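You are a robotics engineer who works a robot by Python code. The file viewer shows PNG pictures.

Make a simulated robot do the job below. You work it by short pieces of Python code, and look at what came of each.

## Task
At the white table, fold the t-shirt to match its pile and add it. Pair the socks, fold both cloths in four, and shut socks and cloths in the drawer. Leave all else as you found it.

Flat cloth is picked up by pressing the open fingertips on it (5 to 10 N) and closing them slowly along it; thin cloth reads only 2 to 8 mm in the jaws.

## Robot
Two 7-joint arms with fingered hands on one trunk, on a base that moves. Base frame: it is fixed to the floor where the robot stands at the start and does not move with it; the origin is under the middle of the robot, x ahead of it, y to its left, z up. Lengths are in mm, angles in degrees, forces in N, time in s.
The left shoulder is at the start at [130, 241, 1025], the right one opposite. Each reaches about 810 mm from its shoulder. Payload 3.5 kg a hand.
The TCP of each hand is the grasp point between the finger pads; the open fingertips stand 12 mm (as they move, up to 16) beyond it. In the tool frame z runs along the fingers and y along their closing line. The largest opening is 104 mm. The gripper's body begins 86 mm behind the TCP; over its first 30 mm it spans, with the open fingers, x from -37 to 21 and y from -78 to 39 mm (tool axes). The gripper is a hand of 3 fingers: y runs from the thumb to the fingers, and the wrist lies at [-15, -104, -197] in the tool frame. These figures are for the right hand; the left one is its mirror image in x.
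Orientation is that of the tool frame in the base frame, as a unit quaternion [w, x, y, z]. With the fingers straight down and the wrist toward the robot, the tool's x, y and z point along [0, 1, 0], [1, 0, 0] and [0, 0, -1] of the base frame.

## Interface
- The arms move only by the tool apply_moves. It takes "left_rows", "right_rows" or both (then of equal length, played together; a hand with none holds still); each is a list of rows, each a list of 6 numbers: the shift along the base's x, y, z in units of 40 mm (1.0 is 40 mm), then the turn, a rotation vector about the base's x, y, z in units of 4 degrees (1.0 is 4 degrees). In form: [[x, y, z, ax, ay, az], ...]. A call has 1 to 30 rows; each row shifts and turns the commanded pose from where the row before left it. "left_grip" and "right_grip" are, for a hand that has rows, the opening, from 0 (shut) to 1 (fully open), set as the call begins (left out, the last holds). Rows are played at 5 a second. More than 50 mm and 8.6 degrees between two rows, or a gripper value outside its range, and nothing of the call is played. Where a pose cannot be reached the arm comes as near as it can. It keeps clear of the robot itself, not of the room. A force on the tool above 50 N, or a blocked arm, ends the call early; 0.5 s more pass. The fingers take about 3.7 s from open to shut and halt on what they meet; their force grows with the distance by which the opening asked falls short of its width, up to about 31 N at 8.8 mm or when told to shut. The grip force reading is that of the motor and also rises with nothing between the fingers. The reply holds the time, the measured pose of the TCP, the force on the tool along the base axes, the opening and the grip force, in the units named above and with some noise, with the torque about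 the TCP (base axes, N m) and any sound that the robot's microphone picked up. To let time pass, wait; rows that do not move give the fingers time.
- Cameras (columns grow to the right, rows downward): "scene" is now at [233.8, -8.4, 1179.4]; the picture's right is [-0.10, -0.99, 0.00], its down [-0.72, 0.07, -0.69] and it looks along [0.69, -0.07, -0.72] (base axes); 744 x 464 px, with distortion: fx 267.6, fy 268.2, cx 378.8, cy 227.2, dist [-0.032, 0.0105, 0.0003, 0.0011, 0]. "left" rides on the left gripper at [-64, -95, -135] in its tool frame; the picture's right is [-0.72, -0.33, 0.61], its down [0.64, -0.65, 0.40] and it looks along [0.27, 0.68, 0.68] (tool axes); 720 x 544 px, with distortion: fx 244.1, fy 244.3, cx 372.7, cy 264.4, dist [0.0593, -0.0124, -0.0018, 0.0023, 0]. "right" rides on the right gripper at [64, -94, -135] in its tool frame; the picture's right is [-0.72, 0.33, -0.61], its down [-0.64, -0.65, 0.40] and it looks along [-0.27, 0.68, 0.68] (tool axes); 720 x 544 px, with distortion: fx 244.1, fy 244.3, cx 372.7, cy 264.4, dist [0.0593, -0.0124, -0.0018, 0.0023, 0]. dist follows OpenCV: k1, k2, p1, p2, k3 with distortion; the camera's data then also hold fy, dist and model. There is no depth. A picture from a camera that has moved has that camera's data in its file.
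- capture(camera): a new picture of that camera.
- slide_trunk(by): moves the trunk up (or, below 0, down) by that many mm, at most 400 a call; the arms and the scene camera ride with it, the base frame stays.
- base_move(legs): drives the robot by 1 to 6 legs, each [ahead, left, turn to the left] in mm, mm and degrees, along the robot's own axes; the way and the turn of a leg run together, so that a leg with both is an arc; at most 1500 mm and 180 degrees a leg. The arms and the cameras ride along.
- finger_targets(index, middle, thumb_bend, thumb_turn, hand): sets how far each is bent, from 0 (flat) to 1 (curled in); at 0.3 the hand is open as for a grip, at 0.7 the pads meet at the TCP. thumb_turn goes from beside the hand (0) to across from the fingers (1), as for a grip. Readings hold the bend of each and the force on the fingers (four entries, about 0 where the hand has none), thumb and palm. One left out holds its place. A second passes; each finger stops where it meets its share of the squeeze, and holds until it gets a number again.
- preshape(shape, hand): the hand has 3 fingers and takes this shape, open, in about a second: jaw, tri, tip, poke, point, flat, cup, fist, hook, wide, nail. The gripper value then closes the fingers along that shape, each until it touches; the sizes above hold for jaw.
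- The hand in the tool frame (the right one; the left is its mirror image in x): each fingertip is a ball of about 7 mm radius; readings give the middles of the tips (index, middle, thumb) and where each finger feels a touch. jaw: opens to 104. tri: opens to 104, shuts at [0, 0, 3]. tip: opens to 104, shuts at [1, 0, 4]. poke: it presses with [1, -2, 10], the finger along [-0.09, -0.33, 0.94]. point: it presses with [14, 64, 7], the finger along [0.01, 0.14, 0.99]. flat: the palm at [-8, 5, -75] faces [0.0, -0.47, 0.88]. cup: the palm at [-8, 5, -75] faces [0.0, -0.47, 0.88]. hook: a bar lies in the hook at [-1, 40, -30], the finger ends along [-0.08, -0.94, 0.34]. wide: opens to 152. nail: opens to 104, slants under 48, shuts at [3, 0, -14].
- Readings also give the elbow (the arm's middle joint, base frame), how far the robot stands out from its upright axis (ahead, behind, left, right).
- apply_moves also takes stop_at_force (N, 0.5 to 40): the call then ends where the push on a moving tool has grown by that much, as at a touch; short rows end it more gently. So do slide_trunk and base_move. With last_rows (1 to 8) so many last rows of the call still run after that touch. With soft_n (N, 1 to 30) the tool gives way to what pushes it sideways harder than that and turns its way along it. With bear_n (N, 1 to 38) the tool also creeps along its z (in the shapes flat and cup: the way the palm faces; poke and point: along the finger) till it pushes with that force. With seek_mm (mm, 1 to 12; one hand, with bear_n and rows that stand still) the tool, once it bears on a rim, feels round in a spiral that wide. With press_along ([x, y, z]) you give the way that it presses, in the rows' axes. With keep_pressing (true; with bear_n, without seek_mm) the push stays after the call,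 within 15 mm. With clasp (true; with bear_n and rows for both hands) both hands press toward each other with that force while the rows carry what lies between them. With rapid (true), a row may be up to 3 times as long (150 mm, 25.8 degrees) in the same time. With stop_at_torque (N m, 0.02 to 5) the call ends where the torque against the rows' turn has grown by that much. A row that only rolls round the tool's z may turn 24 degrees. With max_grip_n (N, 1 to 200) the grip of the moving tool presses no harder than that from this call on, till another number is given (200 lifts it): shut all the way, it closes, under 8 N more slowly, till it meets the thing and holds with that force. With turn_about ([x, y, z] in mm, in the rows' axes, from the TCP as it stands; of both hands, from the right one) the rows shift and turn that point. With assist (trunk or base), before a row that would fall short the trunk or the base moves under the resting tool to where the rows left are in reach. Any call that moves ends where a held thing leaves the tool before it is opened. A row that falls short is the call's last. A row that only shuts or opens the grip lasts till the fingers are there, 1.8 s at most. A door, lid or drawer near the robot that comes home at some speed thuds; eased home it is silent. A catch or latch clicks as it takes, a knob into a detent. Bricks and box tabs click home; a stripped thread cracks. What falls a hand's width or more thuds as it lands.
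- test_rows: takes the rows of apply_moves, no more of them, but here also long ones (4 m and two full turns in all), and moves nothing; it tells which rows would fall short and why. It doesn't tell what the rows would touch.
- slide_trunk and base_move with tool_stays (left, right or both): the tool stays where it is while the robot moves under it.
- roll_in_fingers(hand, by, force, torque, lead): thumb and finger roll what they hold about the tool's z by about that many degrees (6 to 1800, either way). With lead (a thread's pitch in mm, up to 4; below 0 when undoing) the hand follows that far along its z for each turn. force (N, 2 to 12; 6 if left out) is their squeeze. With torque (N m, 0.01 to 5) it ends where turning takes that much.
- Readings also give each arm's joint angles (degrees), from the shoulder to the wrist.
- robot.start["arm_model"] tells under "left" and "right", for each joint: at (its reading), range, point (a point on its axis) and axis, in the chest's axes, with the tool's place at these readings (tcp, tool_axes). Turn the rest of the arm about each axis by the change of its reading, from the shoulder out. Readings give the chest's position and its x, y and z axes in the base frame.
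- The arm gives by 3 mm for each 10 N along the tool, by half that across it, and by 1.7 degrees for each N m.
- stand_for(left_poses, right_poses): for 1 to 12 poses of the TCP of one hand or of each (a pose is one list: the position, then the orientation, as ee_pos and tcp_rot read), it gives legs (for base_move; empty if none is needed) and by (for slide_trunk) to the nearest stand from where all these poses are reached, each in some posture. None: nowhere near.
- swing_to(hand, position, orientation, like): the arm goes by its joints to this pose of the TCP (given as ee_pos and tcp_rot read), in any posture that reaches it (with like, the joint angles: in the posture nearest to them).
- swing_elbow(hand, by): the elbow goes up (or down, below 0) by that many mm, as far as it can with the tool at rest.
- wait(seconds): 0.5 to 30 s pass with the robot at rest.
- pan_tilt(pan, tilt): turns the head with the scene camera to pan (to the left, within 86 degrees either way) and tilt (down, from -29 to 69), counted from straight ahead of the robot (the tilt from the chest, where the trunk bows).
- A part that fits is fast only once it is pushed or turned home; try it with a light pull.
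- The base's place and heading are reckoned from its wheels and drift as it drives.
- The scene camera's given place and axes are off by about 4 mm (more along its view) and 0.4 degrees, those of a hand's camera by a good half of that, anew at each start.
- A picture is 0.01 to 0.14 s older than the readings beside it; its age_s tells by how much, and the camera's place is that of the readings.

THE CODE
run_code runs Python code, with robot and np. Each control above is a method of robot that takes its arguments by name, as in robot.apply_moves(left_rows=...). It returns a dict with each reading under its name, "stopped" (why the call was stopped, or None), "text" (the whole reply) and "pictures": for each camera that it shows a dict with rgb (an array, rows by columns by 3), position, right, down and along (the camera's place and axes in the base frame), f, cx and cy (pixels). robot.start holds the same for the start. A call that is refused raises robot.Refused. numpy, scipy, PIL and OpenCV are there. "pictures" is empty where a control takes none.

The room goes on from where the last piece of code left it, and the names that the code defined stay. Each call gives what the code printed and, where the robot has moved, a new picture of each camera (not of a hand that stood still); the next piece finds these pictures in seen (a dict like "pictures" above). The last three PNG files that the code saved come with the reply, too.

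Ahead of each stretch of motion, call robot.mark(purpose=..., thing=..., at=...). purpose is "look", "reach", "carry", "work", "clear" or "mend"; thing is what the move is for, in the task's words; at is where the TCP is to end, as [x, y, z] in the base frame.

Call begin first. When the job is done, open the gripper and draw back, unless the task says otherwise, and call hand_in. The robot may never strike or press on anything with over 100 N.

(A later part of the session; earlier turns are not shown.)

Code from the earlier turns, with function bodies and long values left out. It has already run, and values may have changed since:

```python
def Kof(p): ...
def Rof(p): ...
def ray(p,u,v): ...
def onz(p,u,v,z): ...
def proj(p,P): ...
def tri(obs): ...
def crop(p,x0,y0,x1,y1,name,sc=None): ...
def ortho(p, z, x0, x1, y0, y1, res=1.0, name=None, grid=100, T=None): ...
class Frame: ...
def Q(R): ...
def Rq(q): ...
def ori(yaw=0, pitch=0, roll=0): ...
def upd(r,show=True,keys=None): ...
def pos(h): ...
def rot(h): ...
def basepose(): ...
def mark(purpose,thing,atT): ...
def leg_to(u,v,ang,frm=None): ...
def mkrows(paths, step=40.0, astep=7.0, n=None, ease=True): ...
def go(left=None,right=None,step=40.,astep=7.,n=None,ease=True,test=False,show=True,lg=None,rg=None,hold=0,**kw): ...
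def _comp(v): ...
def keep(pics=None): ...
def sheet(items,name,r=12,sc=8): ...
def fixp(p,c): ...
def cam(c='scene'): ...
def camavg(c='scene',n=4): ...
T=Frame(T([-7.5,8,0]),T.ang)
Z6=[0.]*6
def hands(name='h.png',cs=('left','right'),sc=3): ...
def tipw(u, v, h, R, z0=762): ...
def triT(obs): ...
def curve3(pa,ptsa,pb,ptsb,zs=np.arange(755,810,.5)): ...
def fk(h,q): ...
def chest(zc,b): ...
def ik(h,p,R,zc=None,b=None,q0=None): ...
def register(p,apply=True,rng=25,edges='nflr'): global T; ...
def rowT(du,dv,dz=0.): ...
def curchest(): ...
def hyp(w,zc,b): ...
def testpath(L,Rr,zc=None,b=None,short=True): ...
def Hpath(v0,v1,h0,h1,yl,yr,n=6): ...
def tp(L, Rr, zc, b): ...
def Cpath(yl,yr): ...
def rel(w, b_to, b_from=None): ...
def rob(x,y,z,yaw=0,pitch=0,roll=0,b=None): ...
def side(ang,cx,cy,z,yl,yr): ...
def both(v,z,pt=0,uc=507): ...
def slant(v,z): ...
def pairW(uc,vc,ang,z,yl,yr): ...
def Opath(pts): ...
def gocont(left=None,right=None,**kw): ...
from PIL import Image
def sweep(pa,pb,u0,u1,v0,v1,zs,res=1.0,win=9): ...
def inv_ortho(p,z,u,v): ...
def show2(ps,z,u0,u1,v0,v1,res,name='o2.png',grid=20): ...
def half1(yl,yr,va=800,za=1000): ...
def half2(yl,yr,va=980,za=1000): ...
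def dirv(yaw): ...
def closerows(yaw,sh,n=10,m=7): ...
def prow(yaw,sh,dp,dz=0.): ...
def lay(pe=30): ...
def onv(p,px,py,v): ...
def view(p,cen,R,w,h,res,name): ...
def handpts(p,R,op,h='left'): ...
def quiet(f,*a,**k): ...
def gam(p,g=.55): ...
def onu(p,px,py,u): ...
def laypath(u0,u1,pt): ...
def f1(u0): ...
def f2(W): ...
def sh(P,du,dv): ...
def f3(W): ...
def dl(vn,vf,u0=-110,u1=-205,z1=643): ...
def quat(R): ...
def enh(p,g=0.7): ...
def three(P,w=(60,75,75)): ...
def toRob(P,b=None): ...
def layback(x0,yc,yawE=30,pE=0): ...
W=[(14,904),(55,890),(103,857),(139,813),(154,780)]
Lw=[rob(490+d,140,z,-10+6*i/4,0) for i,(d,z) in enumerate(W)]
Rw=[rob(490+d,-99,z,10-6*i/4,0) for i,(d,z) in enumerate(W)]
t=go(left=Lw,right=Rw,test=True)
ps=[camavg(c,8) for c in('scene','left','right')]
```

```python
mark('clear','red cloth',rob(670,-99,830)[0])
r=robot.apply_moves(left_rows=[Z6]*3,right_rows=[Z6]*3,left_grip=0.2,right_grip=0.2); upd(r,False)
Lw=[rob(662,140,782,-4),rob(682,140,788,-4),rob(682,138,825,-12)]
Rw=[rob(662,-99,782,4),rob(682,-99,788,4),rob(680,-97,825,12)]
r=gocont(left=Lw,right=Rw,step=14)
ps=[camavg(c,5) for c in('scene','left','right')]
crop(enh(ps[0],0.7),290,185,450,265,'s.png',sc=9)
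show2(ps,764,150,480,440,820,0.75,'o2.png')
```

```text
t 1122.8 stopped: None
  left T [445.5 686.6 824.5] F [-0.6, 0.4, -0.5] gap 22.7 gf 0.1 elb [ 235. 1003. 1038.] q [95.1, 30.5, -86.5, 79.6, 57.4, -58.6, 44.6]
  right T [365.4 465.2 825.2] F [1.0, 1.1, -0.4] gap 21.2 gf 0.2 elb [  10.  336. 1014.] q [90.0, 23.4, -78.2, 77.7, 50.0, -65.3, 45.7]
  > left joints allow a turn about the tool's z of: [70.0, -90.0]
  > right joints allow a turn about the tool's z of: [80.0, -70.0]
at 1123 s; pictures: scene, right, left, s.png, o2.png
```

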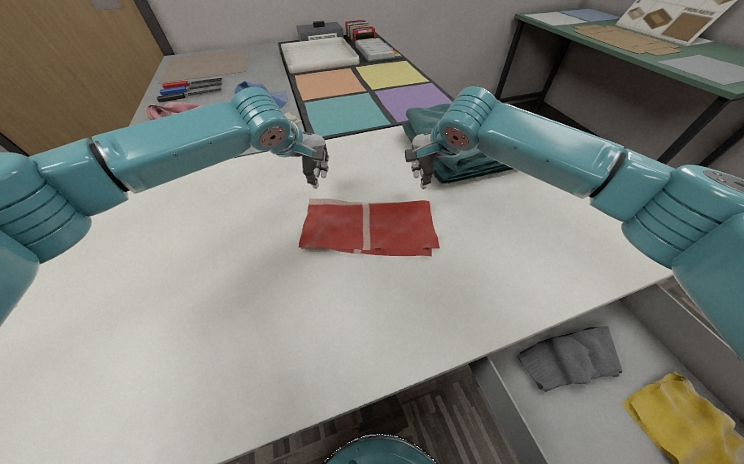

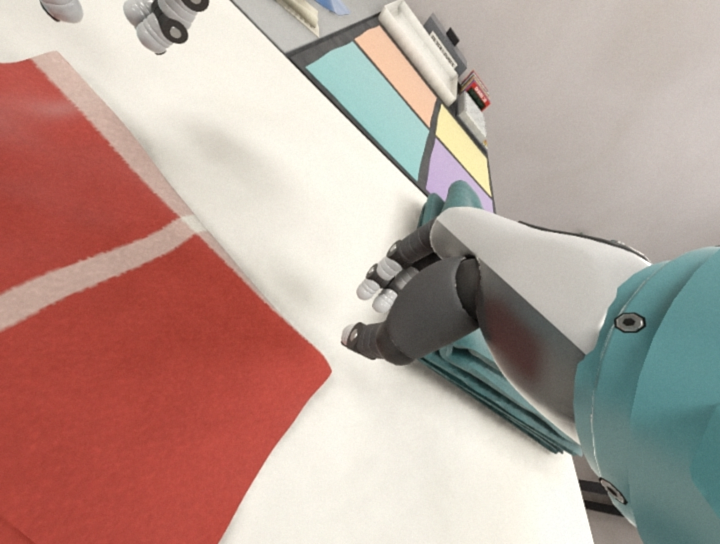

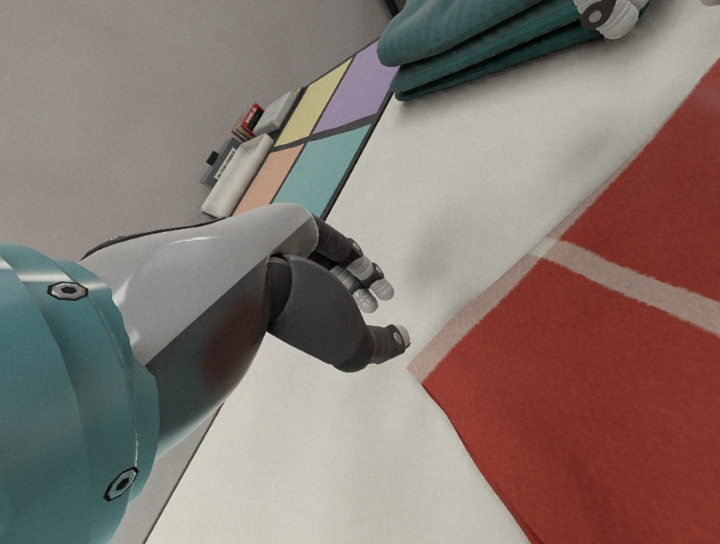

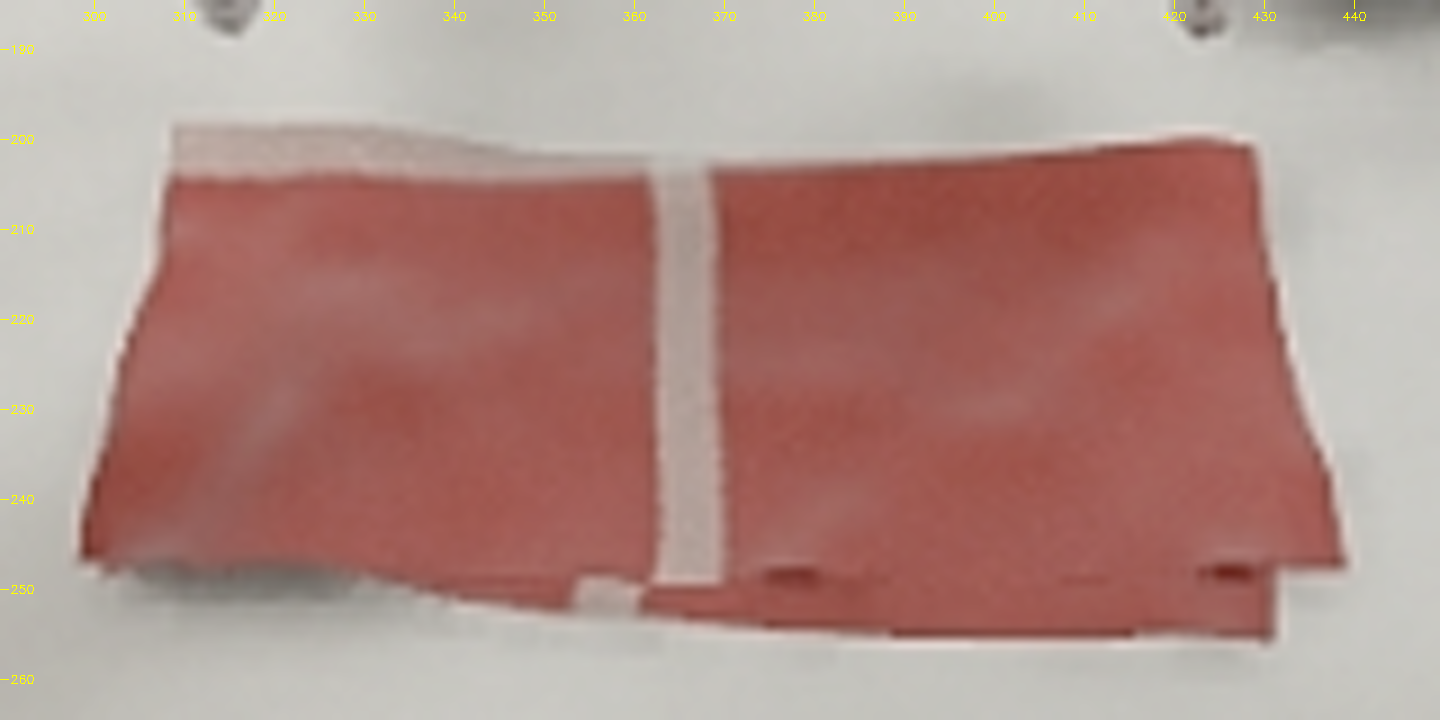

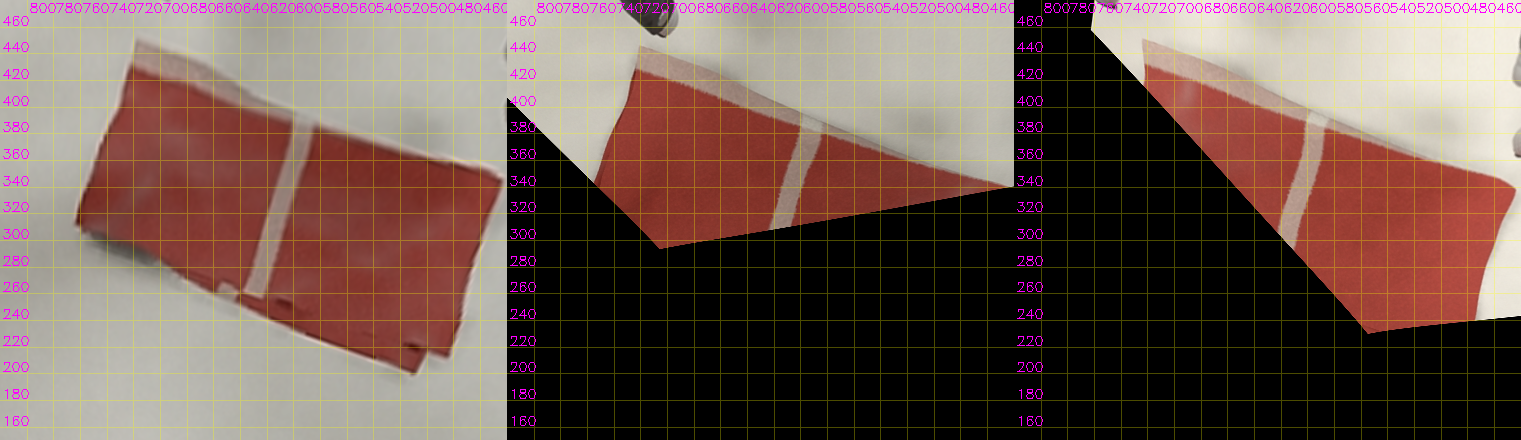

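```python
RR=ori(5,14)
th=np.array([0,-23.,3])
def tcp_for(tip,R,th=th): return np.array(tip,float)-R@th
P=tcp_for((227,505,769.5),RR); print(P)
Rw=[((300,480,825),ori(0,6)),(P+[0,0,25],RR),(P+[0,0,4],RR)]
Lw=[((400,705,835),ori(-55)),((335,715,840),ori(-85)),((320,715,840),ori(-92))]
t=go(left=Lw,right=Rw,test=True)
if 'every row is in reach' in t['text']:
    mark('mend','red cloth',P)
    r=go(left=Lw,right=Rw,step=28,rg=0.3,lg=0.55)
    ps=[camavg(c,3) for c in('scene','left','right')]
    print(pos('right')+rot('right')@np.array(r['right_fingertips'][2]))
    show2(ps,763,170,290,460,580,0.23,'o2.png')
```

```text
[248.50887561 506.88178278 777.97509078]
TEST 11 every row is in reach
left fingertips at the last pose, as now bent (base frame): [[730.0, 262.0, 836.0], [746.0, 266.0, 836.0], [726.0, 299.0, 837.0]]
right fingertips at the last pose, as now bent (base frame): [[738.0, 74.0, 782.0], [745.0, 58.0, 783.0], [707.0, 55.0, 775.0]]
t 1125.5 stopped: None
  left T [319.9 714.8 839.9] F [-1.0, -0.9, -0.6] gap 55.8 gf 0.1 elb [ 219. 1072. 1038.] q [93.2, 43.8, -82.4, 95.8, 97.0, -56.7, -25.5]
  right T [248.4 507.1 781.3] F [0.5, 1.1, 0.9] gap 28.8 gf 0.2 elb [-88. 273. 964.] q [74.2, 43.3, -80.9, 116.8, 23.3, -57.6, 60.4]
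  > left joints allow a turn about the tool's z of: [140.0, -190.0]
  > right joints allow a turn about the tool's z of: [120.0, -40.0]
[225.5426062  504.56301146 772.89963569]
at 1126 s; pictures: scene, right, left, o2.png
```

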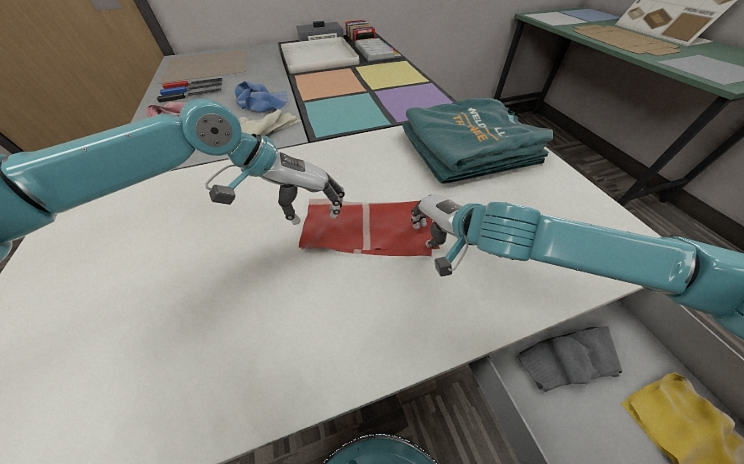

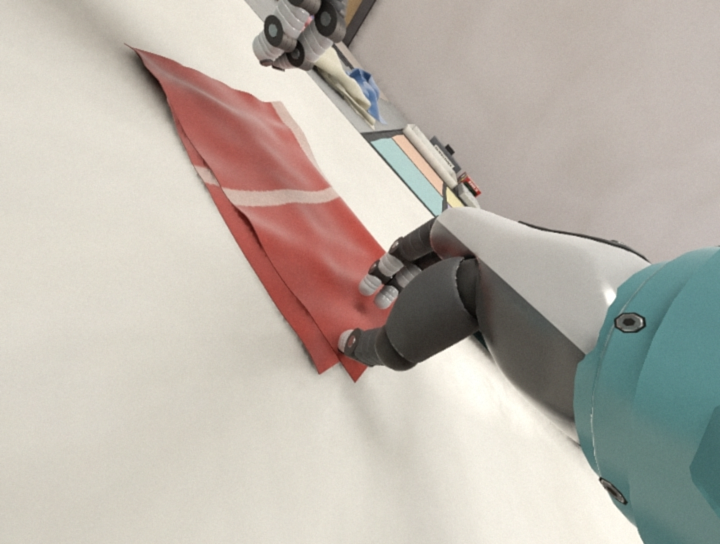

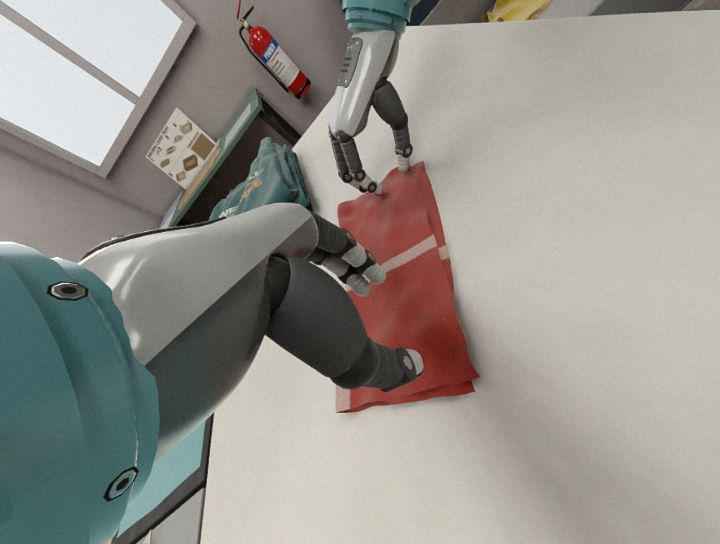

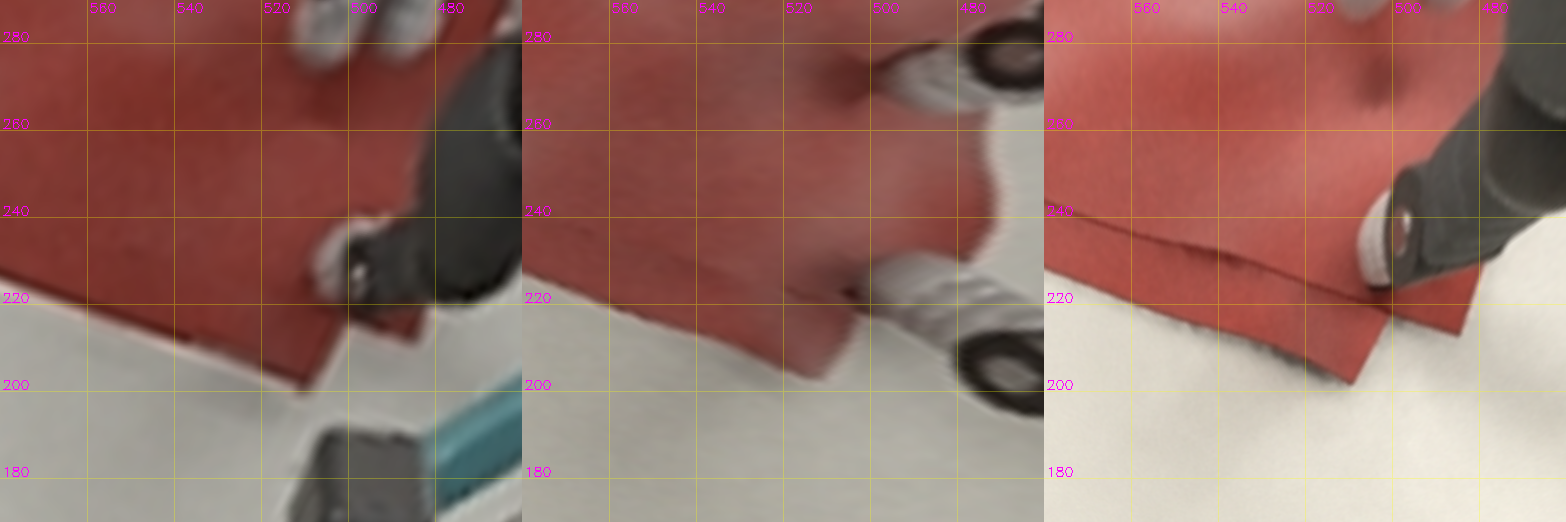

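```python
p0=pos('right')
r=go(right=[(p0+[1,-8,4],RR),(p0+[2,-17.5,-1.5],RR)],step=8,show=False)
r=robot.apply_moves(right_rows=[Z6]*3,bear_n=3,press_along=[0,0,-1]); upd(r)
r=robot.apply_moves(right_rows=[rowT(-3.2,2.2)]*5+[Z6],bear_n=3,press_along=[0,0,-1]); upd(r)
ps=[camavg(c,3) for c in('scene','left','right')]
print(pos('right')+rot('right')@np.array(r['right_fingertips'][2]))
show2(ps,763,170,290,460,580,0.23,'o2.png')
```

```text
t 1127.4 stopped: None
  left T [320.  714.9 840.3] F [-1.4, -1.0, -1.0] gap 55.8 gf 0.0 elb [ 219. 1072. 1038.] q [93.2, 43.8, -82.4, 95.7, 96.9, -56.7, -25.4]
  right T [250.2 489.7 778.7] F [0.2, 0.4, 3.5] gap 28.8 gf 0.0 elb [-97. 268. 966.] q [73.7, 45.3, -80.4, 115.8, 23.5, -55.0, 59.4]
  > left_mean force: [-1.41, -1.24, -0.97]
  > right_mean force: [0.99, 1.14, 0.89]
  > right joints allow a turn about the tool's z of: [130.0, -40.0]
t 1129.1 stopped: None
  left T [320.  714.9 840.2] F [-1.2, -0.7, -1.0] gap 55.8 gf 0.1 elb [ 219. 1072. 1038.] q [93.2, 43.8, -82.4, 95.7, 96.9, -56.7, -25.4]
  right T [234.4 500.8 778.2] F [2.3, 0.5, 3.6] gap 30.6 gf 0.1 elb [-101.  267.  961.] q [72.1, 45.7, -80.2, 119.7, 21.1, -58.0, 61.3]
  > right joints allow a turn about the tool's z of: [70.0, -40.0]
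[213.28339736 498.5447517  769.55031998]
at 1129 s; pictures: scene, right, o2.png
```

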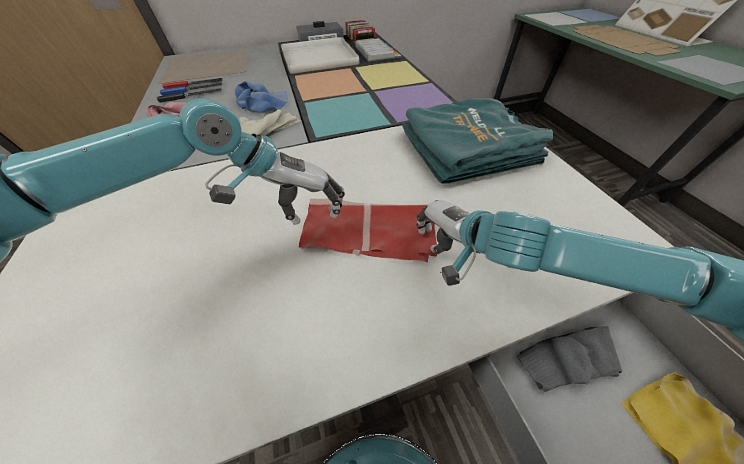

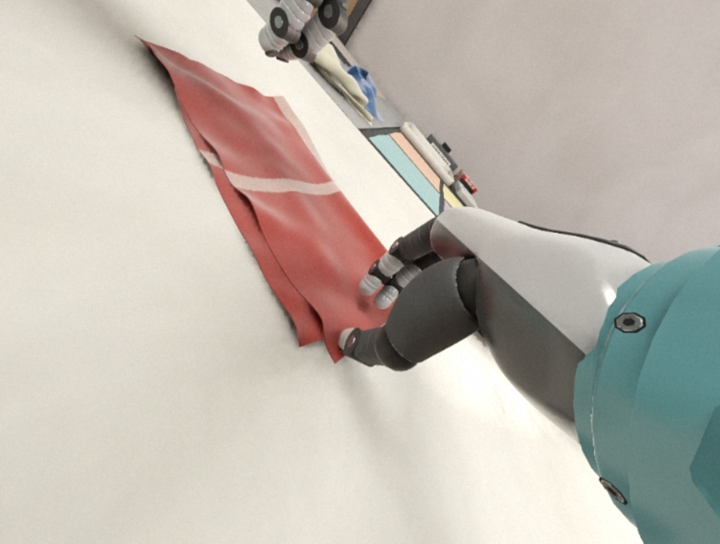

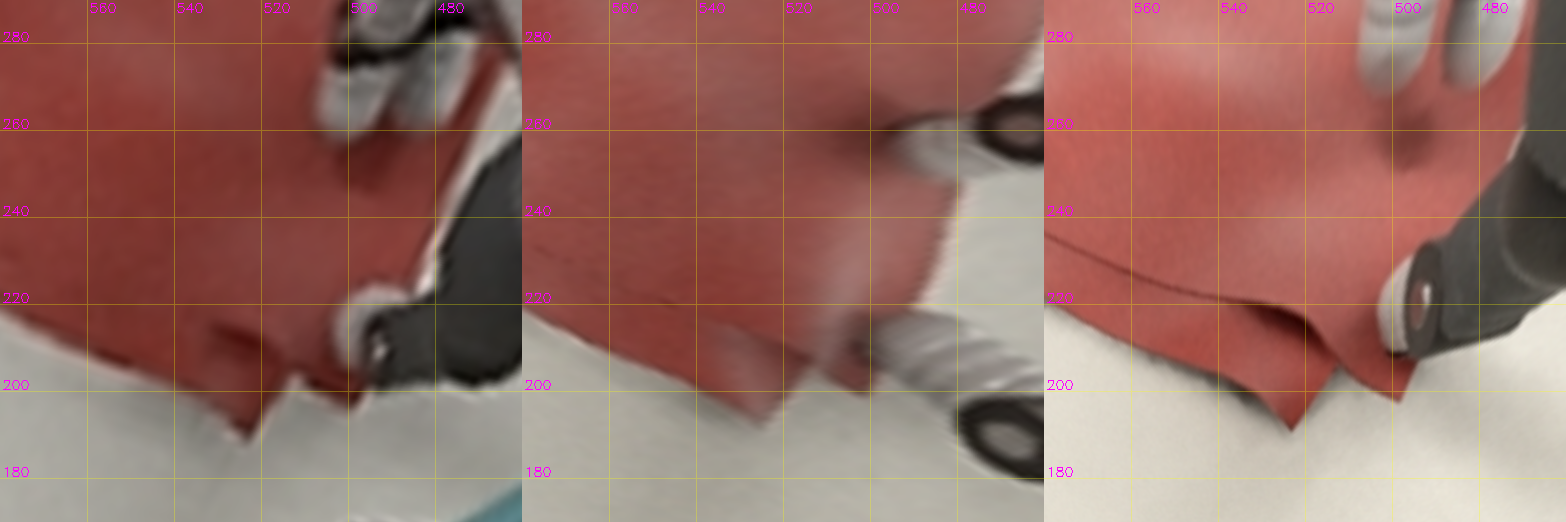

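```python
pr=pos('right')
Rw=[(pr+[1,-1,14],RR),((275,505,825),ori(25,6)),((345,570,822),ori(60)),((360,590,815),ori(73))]
pl=pos('left')
Lw=[(pl+[-2,-2,0],ori(-93)),((300,695,835),ori(-99)),((278,655,822),ori(-105)),((272,632,815),ori(-107))]
t=go(left=Lw,right=Rw,test=True)
if 'every row is in reach' in t['text']:
    mark('reach','red cloth',Rw[-1][0])
    r=go(left=Lw[:1],right=Rw[:1],step=15,show=False)
    r=go(left=Lw[1:],right=Rw[1:],step=35,lg=0.55,rg=0.55)
    ps=[camavg(c,4) for c in('scene','left','right')]
    show2(ps,765,180,460,440,790,0.68,'o2.png',grid=50)
    a=ortho(ps[1],765,230,330,570,690,0.17,T=T,grid=10); b=ortho(ps[2],765,310,410,530,650,0.17,T=T,grid=10)
    Image.fromarray(np.hstack([a,b])).save('o3.png')
```

```text
TEST 13 every row is in reach
left fingertips at the last pose, as now bent (base frame): [[704.0, 152.0, 811.0], [721.0, 151.0, 811.0], [709.0, 223.0, 812.0]]
right fingertips at the last pose, as now bent (base frame): [[800.0, 196.0, 809.0], [817.0, 197.0, 809.0], [806.0, 151.0, 811.0]]
t 1133.2 stopped: None
  left T [272.  631.7 814. ] F [-1.6, -1.0, -1.5] gap 55.8 gf 0.1 elb [ 232.  992. 1020.] q [91.1, 28.2, -83.7, 87.5, 98.7, -58.3, -34.7]
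  right T [359.7 590.6 814.9] F [2.7, -0.6, -0.7] gap 55.1 gf 0.1 elb [  69.  453. 1029.] q [93.0, -1.5, -74.8, 31.5, 104.9, -71.9, -66.7]
  > left joints allow a turn about the tool's z of: [90.0, -180.0]
  > right joints allow a turn about the tool's z of: [80.0, 0.0]
at 1133 s; pictures: scene, right, left, o2.png, o3.png
```

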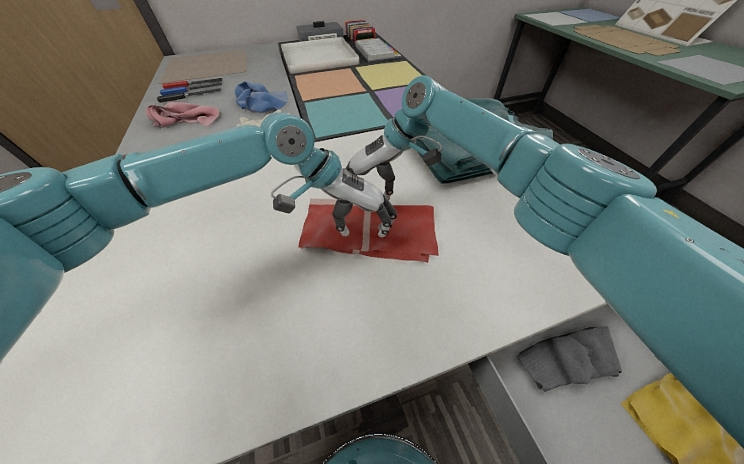

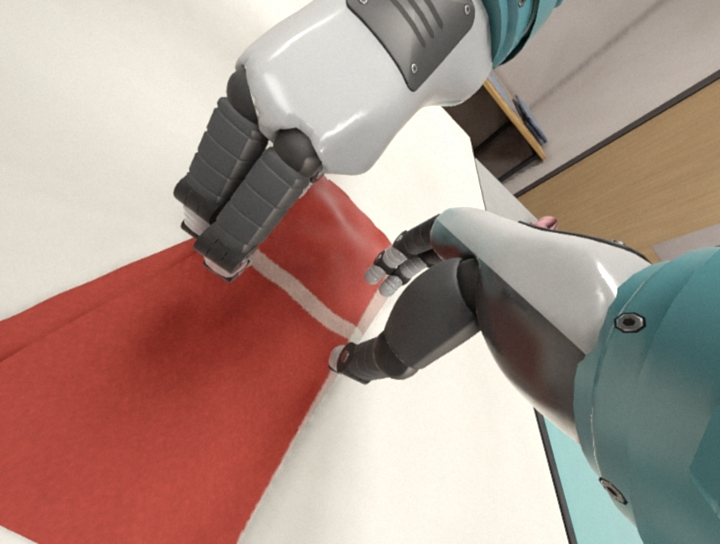

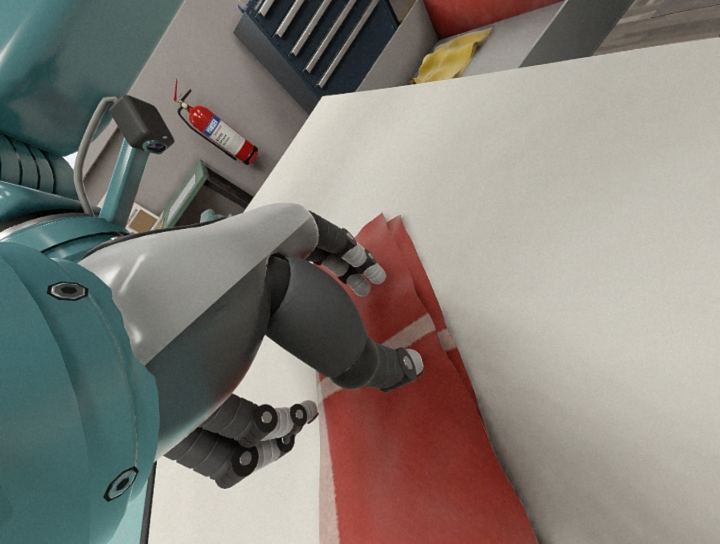

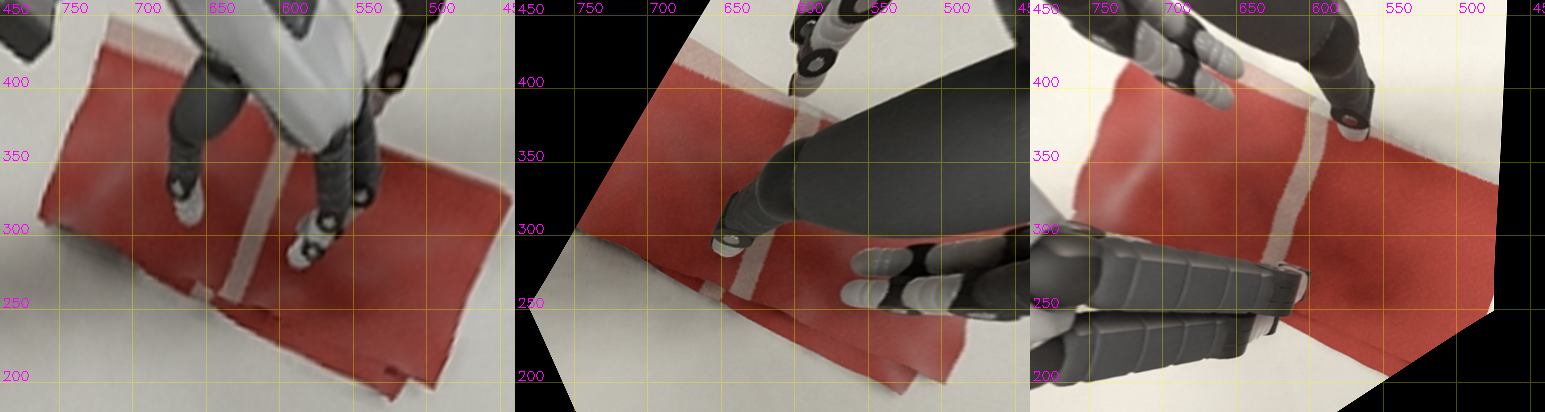

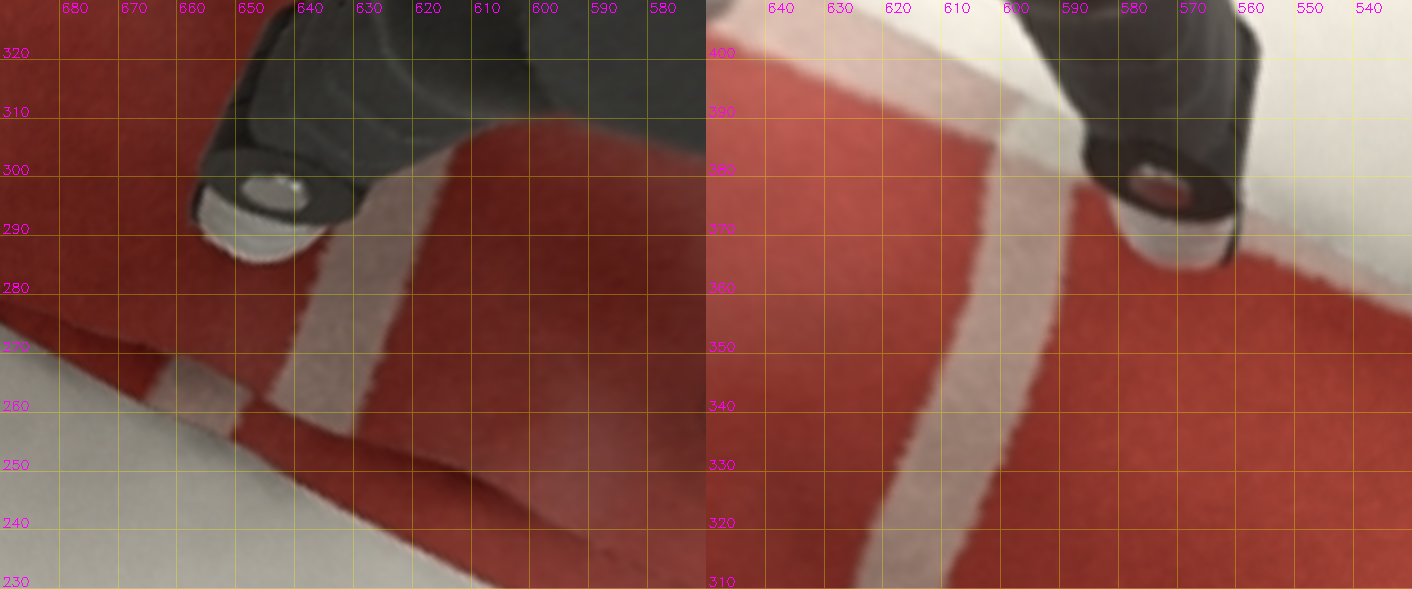

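```python
Lw=[((279,630,800),ori(-111)),((279,630,779),ori(-112))]; Rw=[((362,591,800),ori(70)),((362,591,779),ori(69))]
t=go(left=Lw,right=Rw,test=True)
if 'every row is in reach' in t['text']:
    r=go(left=Lw,right=Rw,step=18,show=False)
    r=robot.apply_moves(left_rows=[Z6]*4,right_rows=[Z6]*4,bear_n=7); upd(r)
    ps=[camavg(c,2) for c in('scene','left','right')]
    hands('h0.png')
    r=robot.apply_moves(left_rows=[Z6]*13,right_rows=[Z6]*13,bear_n=7,left_grip=0,right_grip=0,max_grip_n=20); upd(r); print(r['left_fingertips'],r['right_fingertips'])
    hands('h.png')
```

```text
TEST 2 every row is in reach
left fingertips at the last pose, as now bent (base frame): [[708.0, 153.0, 776.0], [725.0, 151.0, 776.0], [720.0, 224.0, 777.0]]
right fingertips at the last pose, as now bent (base frame): [[804.0, 210.0, 775.0], [822.0, 209.0, 776.0], [806.0, 139.0, 777.0]]
t 1135.6 stopped: None
  left T [278.9 629.9 772.3] F [-1.6, -0.3, 7.8] gap 56.2 gf 0.0 elb [227. 982. 994.] q [85.7, 25.8, -82.8, 80.5, 99.9, -57.8, -47.0]
  right T [362.8 591.4 772.6] F [2.1, -1.7, 8.1] gap 56.9 gf 0.1 elb [  64.  456. 1007.] q [88.5, -1.8, -74.9, 30.9, 102.1, -65.7, -65.8]
  > left_mean force: [-1.34, -0.86, 3.04]
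  > right_mean force: [2.23, -1.58, 3.5]
  > left joints allow a turn about the tool's z of: [70.0, -170.0]
  > right joints allow a turn about the tool's z of: [80.0, 0.0]
t 1138.7 stopped: None
  left T [278.8 629.1 773.4] F [-0.8, -2.7, 7.1] gap 0.0 gf 20.2 elb [227. 981. 995.] q [85.9, 25.7, -82.9, 80.7, 99.6, -57.8, -46.6]
  right T [362.8 592.2 773.6] F [1.7, 0.1, 6.7] gap 0.0 gf 20.0 elb [  64.  456. 1007.] q [88.7, -1.8, -74.9, 31.1, 101.9, -65.9, -65.5]
  > left_mean force: [-1.28, -1.67, 7.22]
  > right_mean force: [2.31, -1.0, 7.24]
  > left joints allow a turn about the tool's z of: [70.0, -170.0]
  > right joints allow a turn about the tool's z of: [80.0, 0.0]
[[-6.3, 4.5, 4.1], [11.7, 3.4, 4.9], [0.5, -12.1, 3.7]] [[5.1, 3.3, 4.2], [-9.9, 2.2, 3.8], [-0.1, -12.0, 4.0]]
at 1139 s; pictures: scene, right, left, h0.png, h.png
```

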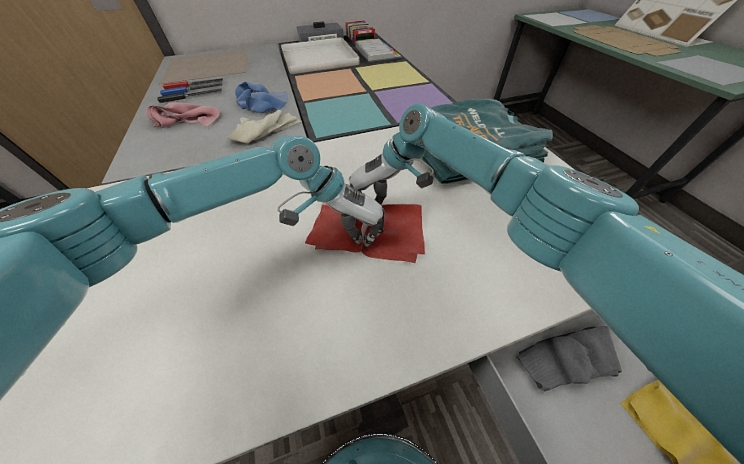

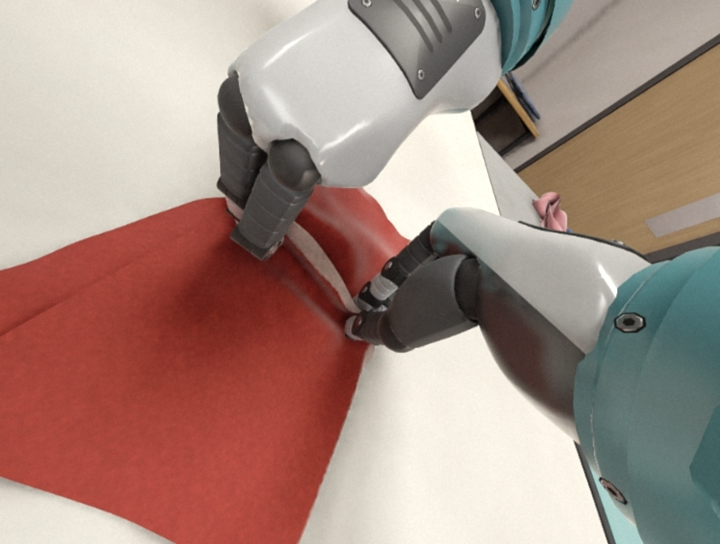

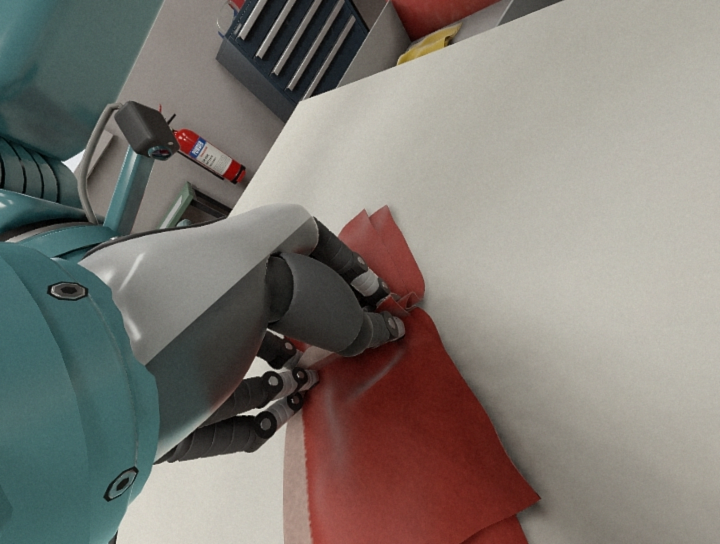

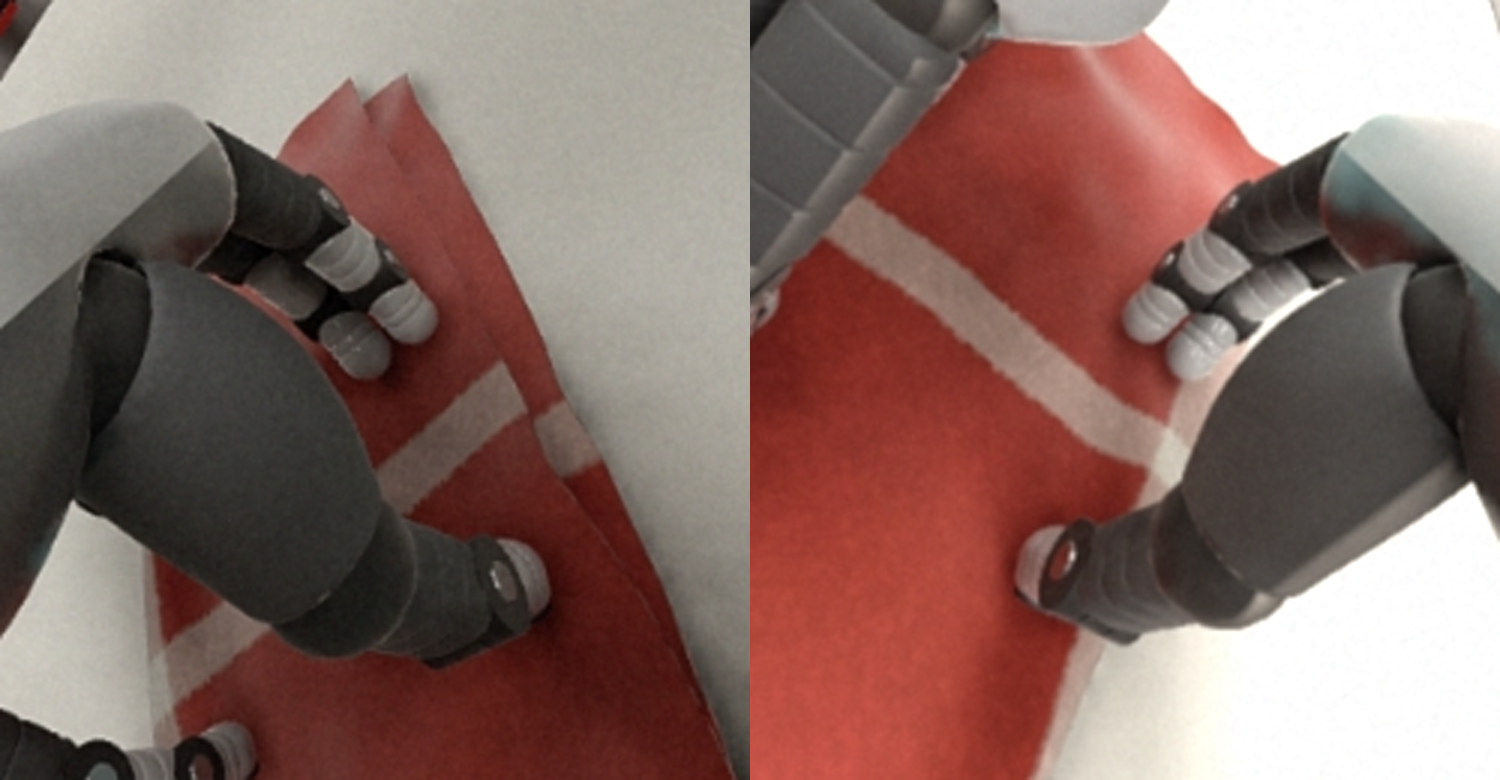

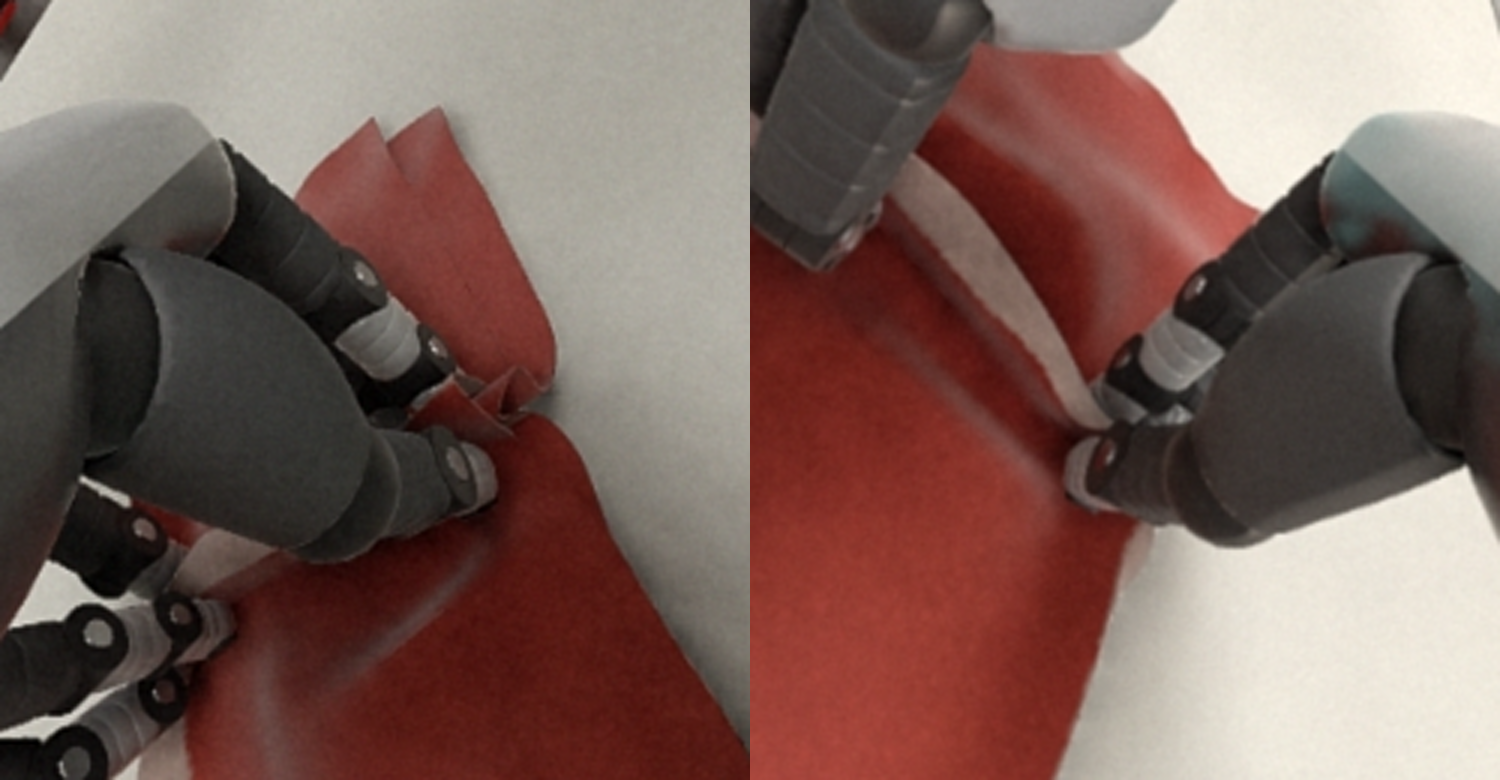

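```python
pl,pr=pos('left'),pos('right')
print(toRob(pl),toRob(pr))
d=np.array([-0.94,0.33,0])
Lw=[(pl+[0,0,25],ori(-112)),(pl+d*5+[0,0,90],ori(-112)),(pl+d*22+[0,0,160],ori(-112))]
Rw=[(pr+[0,0,25],ori(69)),(pr+d*5+[0,0,90],ori(68)),(pr+d*21+[0,0,160],ori(67))]
t=go(left=Lw,right=Rw,test=True)
if 'every row is in reach' in t['text']:
    mark('work','red cloth',Rw[-1][0])
    r=gocont(left=Lw,right=Rw,step=20); print(r['left_fingertips'],r['right_fingertips'])
    ps=[camavg(c,2) for c in('scene','left','right')]
    crop(enh(ps[0],.6),315,160,415,270,'s.png'); crop(enh(ps[1],.6),280,240,500,460,'l.png'); crop(ps[2],160,170,400,420,'r.png')
```

```text
[544.   28.6 773.4] [635.5  21.7 773.6]
TEST 5 every row is in reach
left fingertips at the last pose, as now bent (base frame): [[690.0, 185.0, 924.0], [705.0, 186.0, 923.0], [697.0, 200.0, 924.0]]
right fingertips at the last pose, as now bent (base frame): [[782.0, 179.0, 925.0], [797.0, 177.0, 925.0], [786.0, 164.0, 925.0]]
t 1141.5 stopped: None
  left T [258.3 637.4 927.8] F [0.1, -2.3, -1.7] gap 0.0 gf 19.7 elb [ 239.  992. 1068.] q [100.4, 28.4, -76.2, 89.9, 106.9, -70.8, -33.1]
  right T [341.9 598.2 929.2] F [1.4, -0.9, -1.0] gap 0.0 gf 19.6 elb [  58.  404. 1075.] q [101.8, 8.0, -73.3, 54.8, 102.5, -74.2, -42.0]
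  > left joints allow a turn about the tool's z of: [80.0, -170.0]
  > right joints allow a turn about the tool's z of: [80.0, -20.0]
[[-4.1, 4.0, 3.8], [9.4, 2.9, 5.5], [1.1, -10.6, 4.9]] [[5.2, 2.5, 4.0], [-10.4, 1.7, 5.0], [-0.1, -12.0, 4.0]]
at 1142 s; pictures: scene, right, left, s.png, l.png, r.png
```

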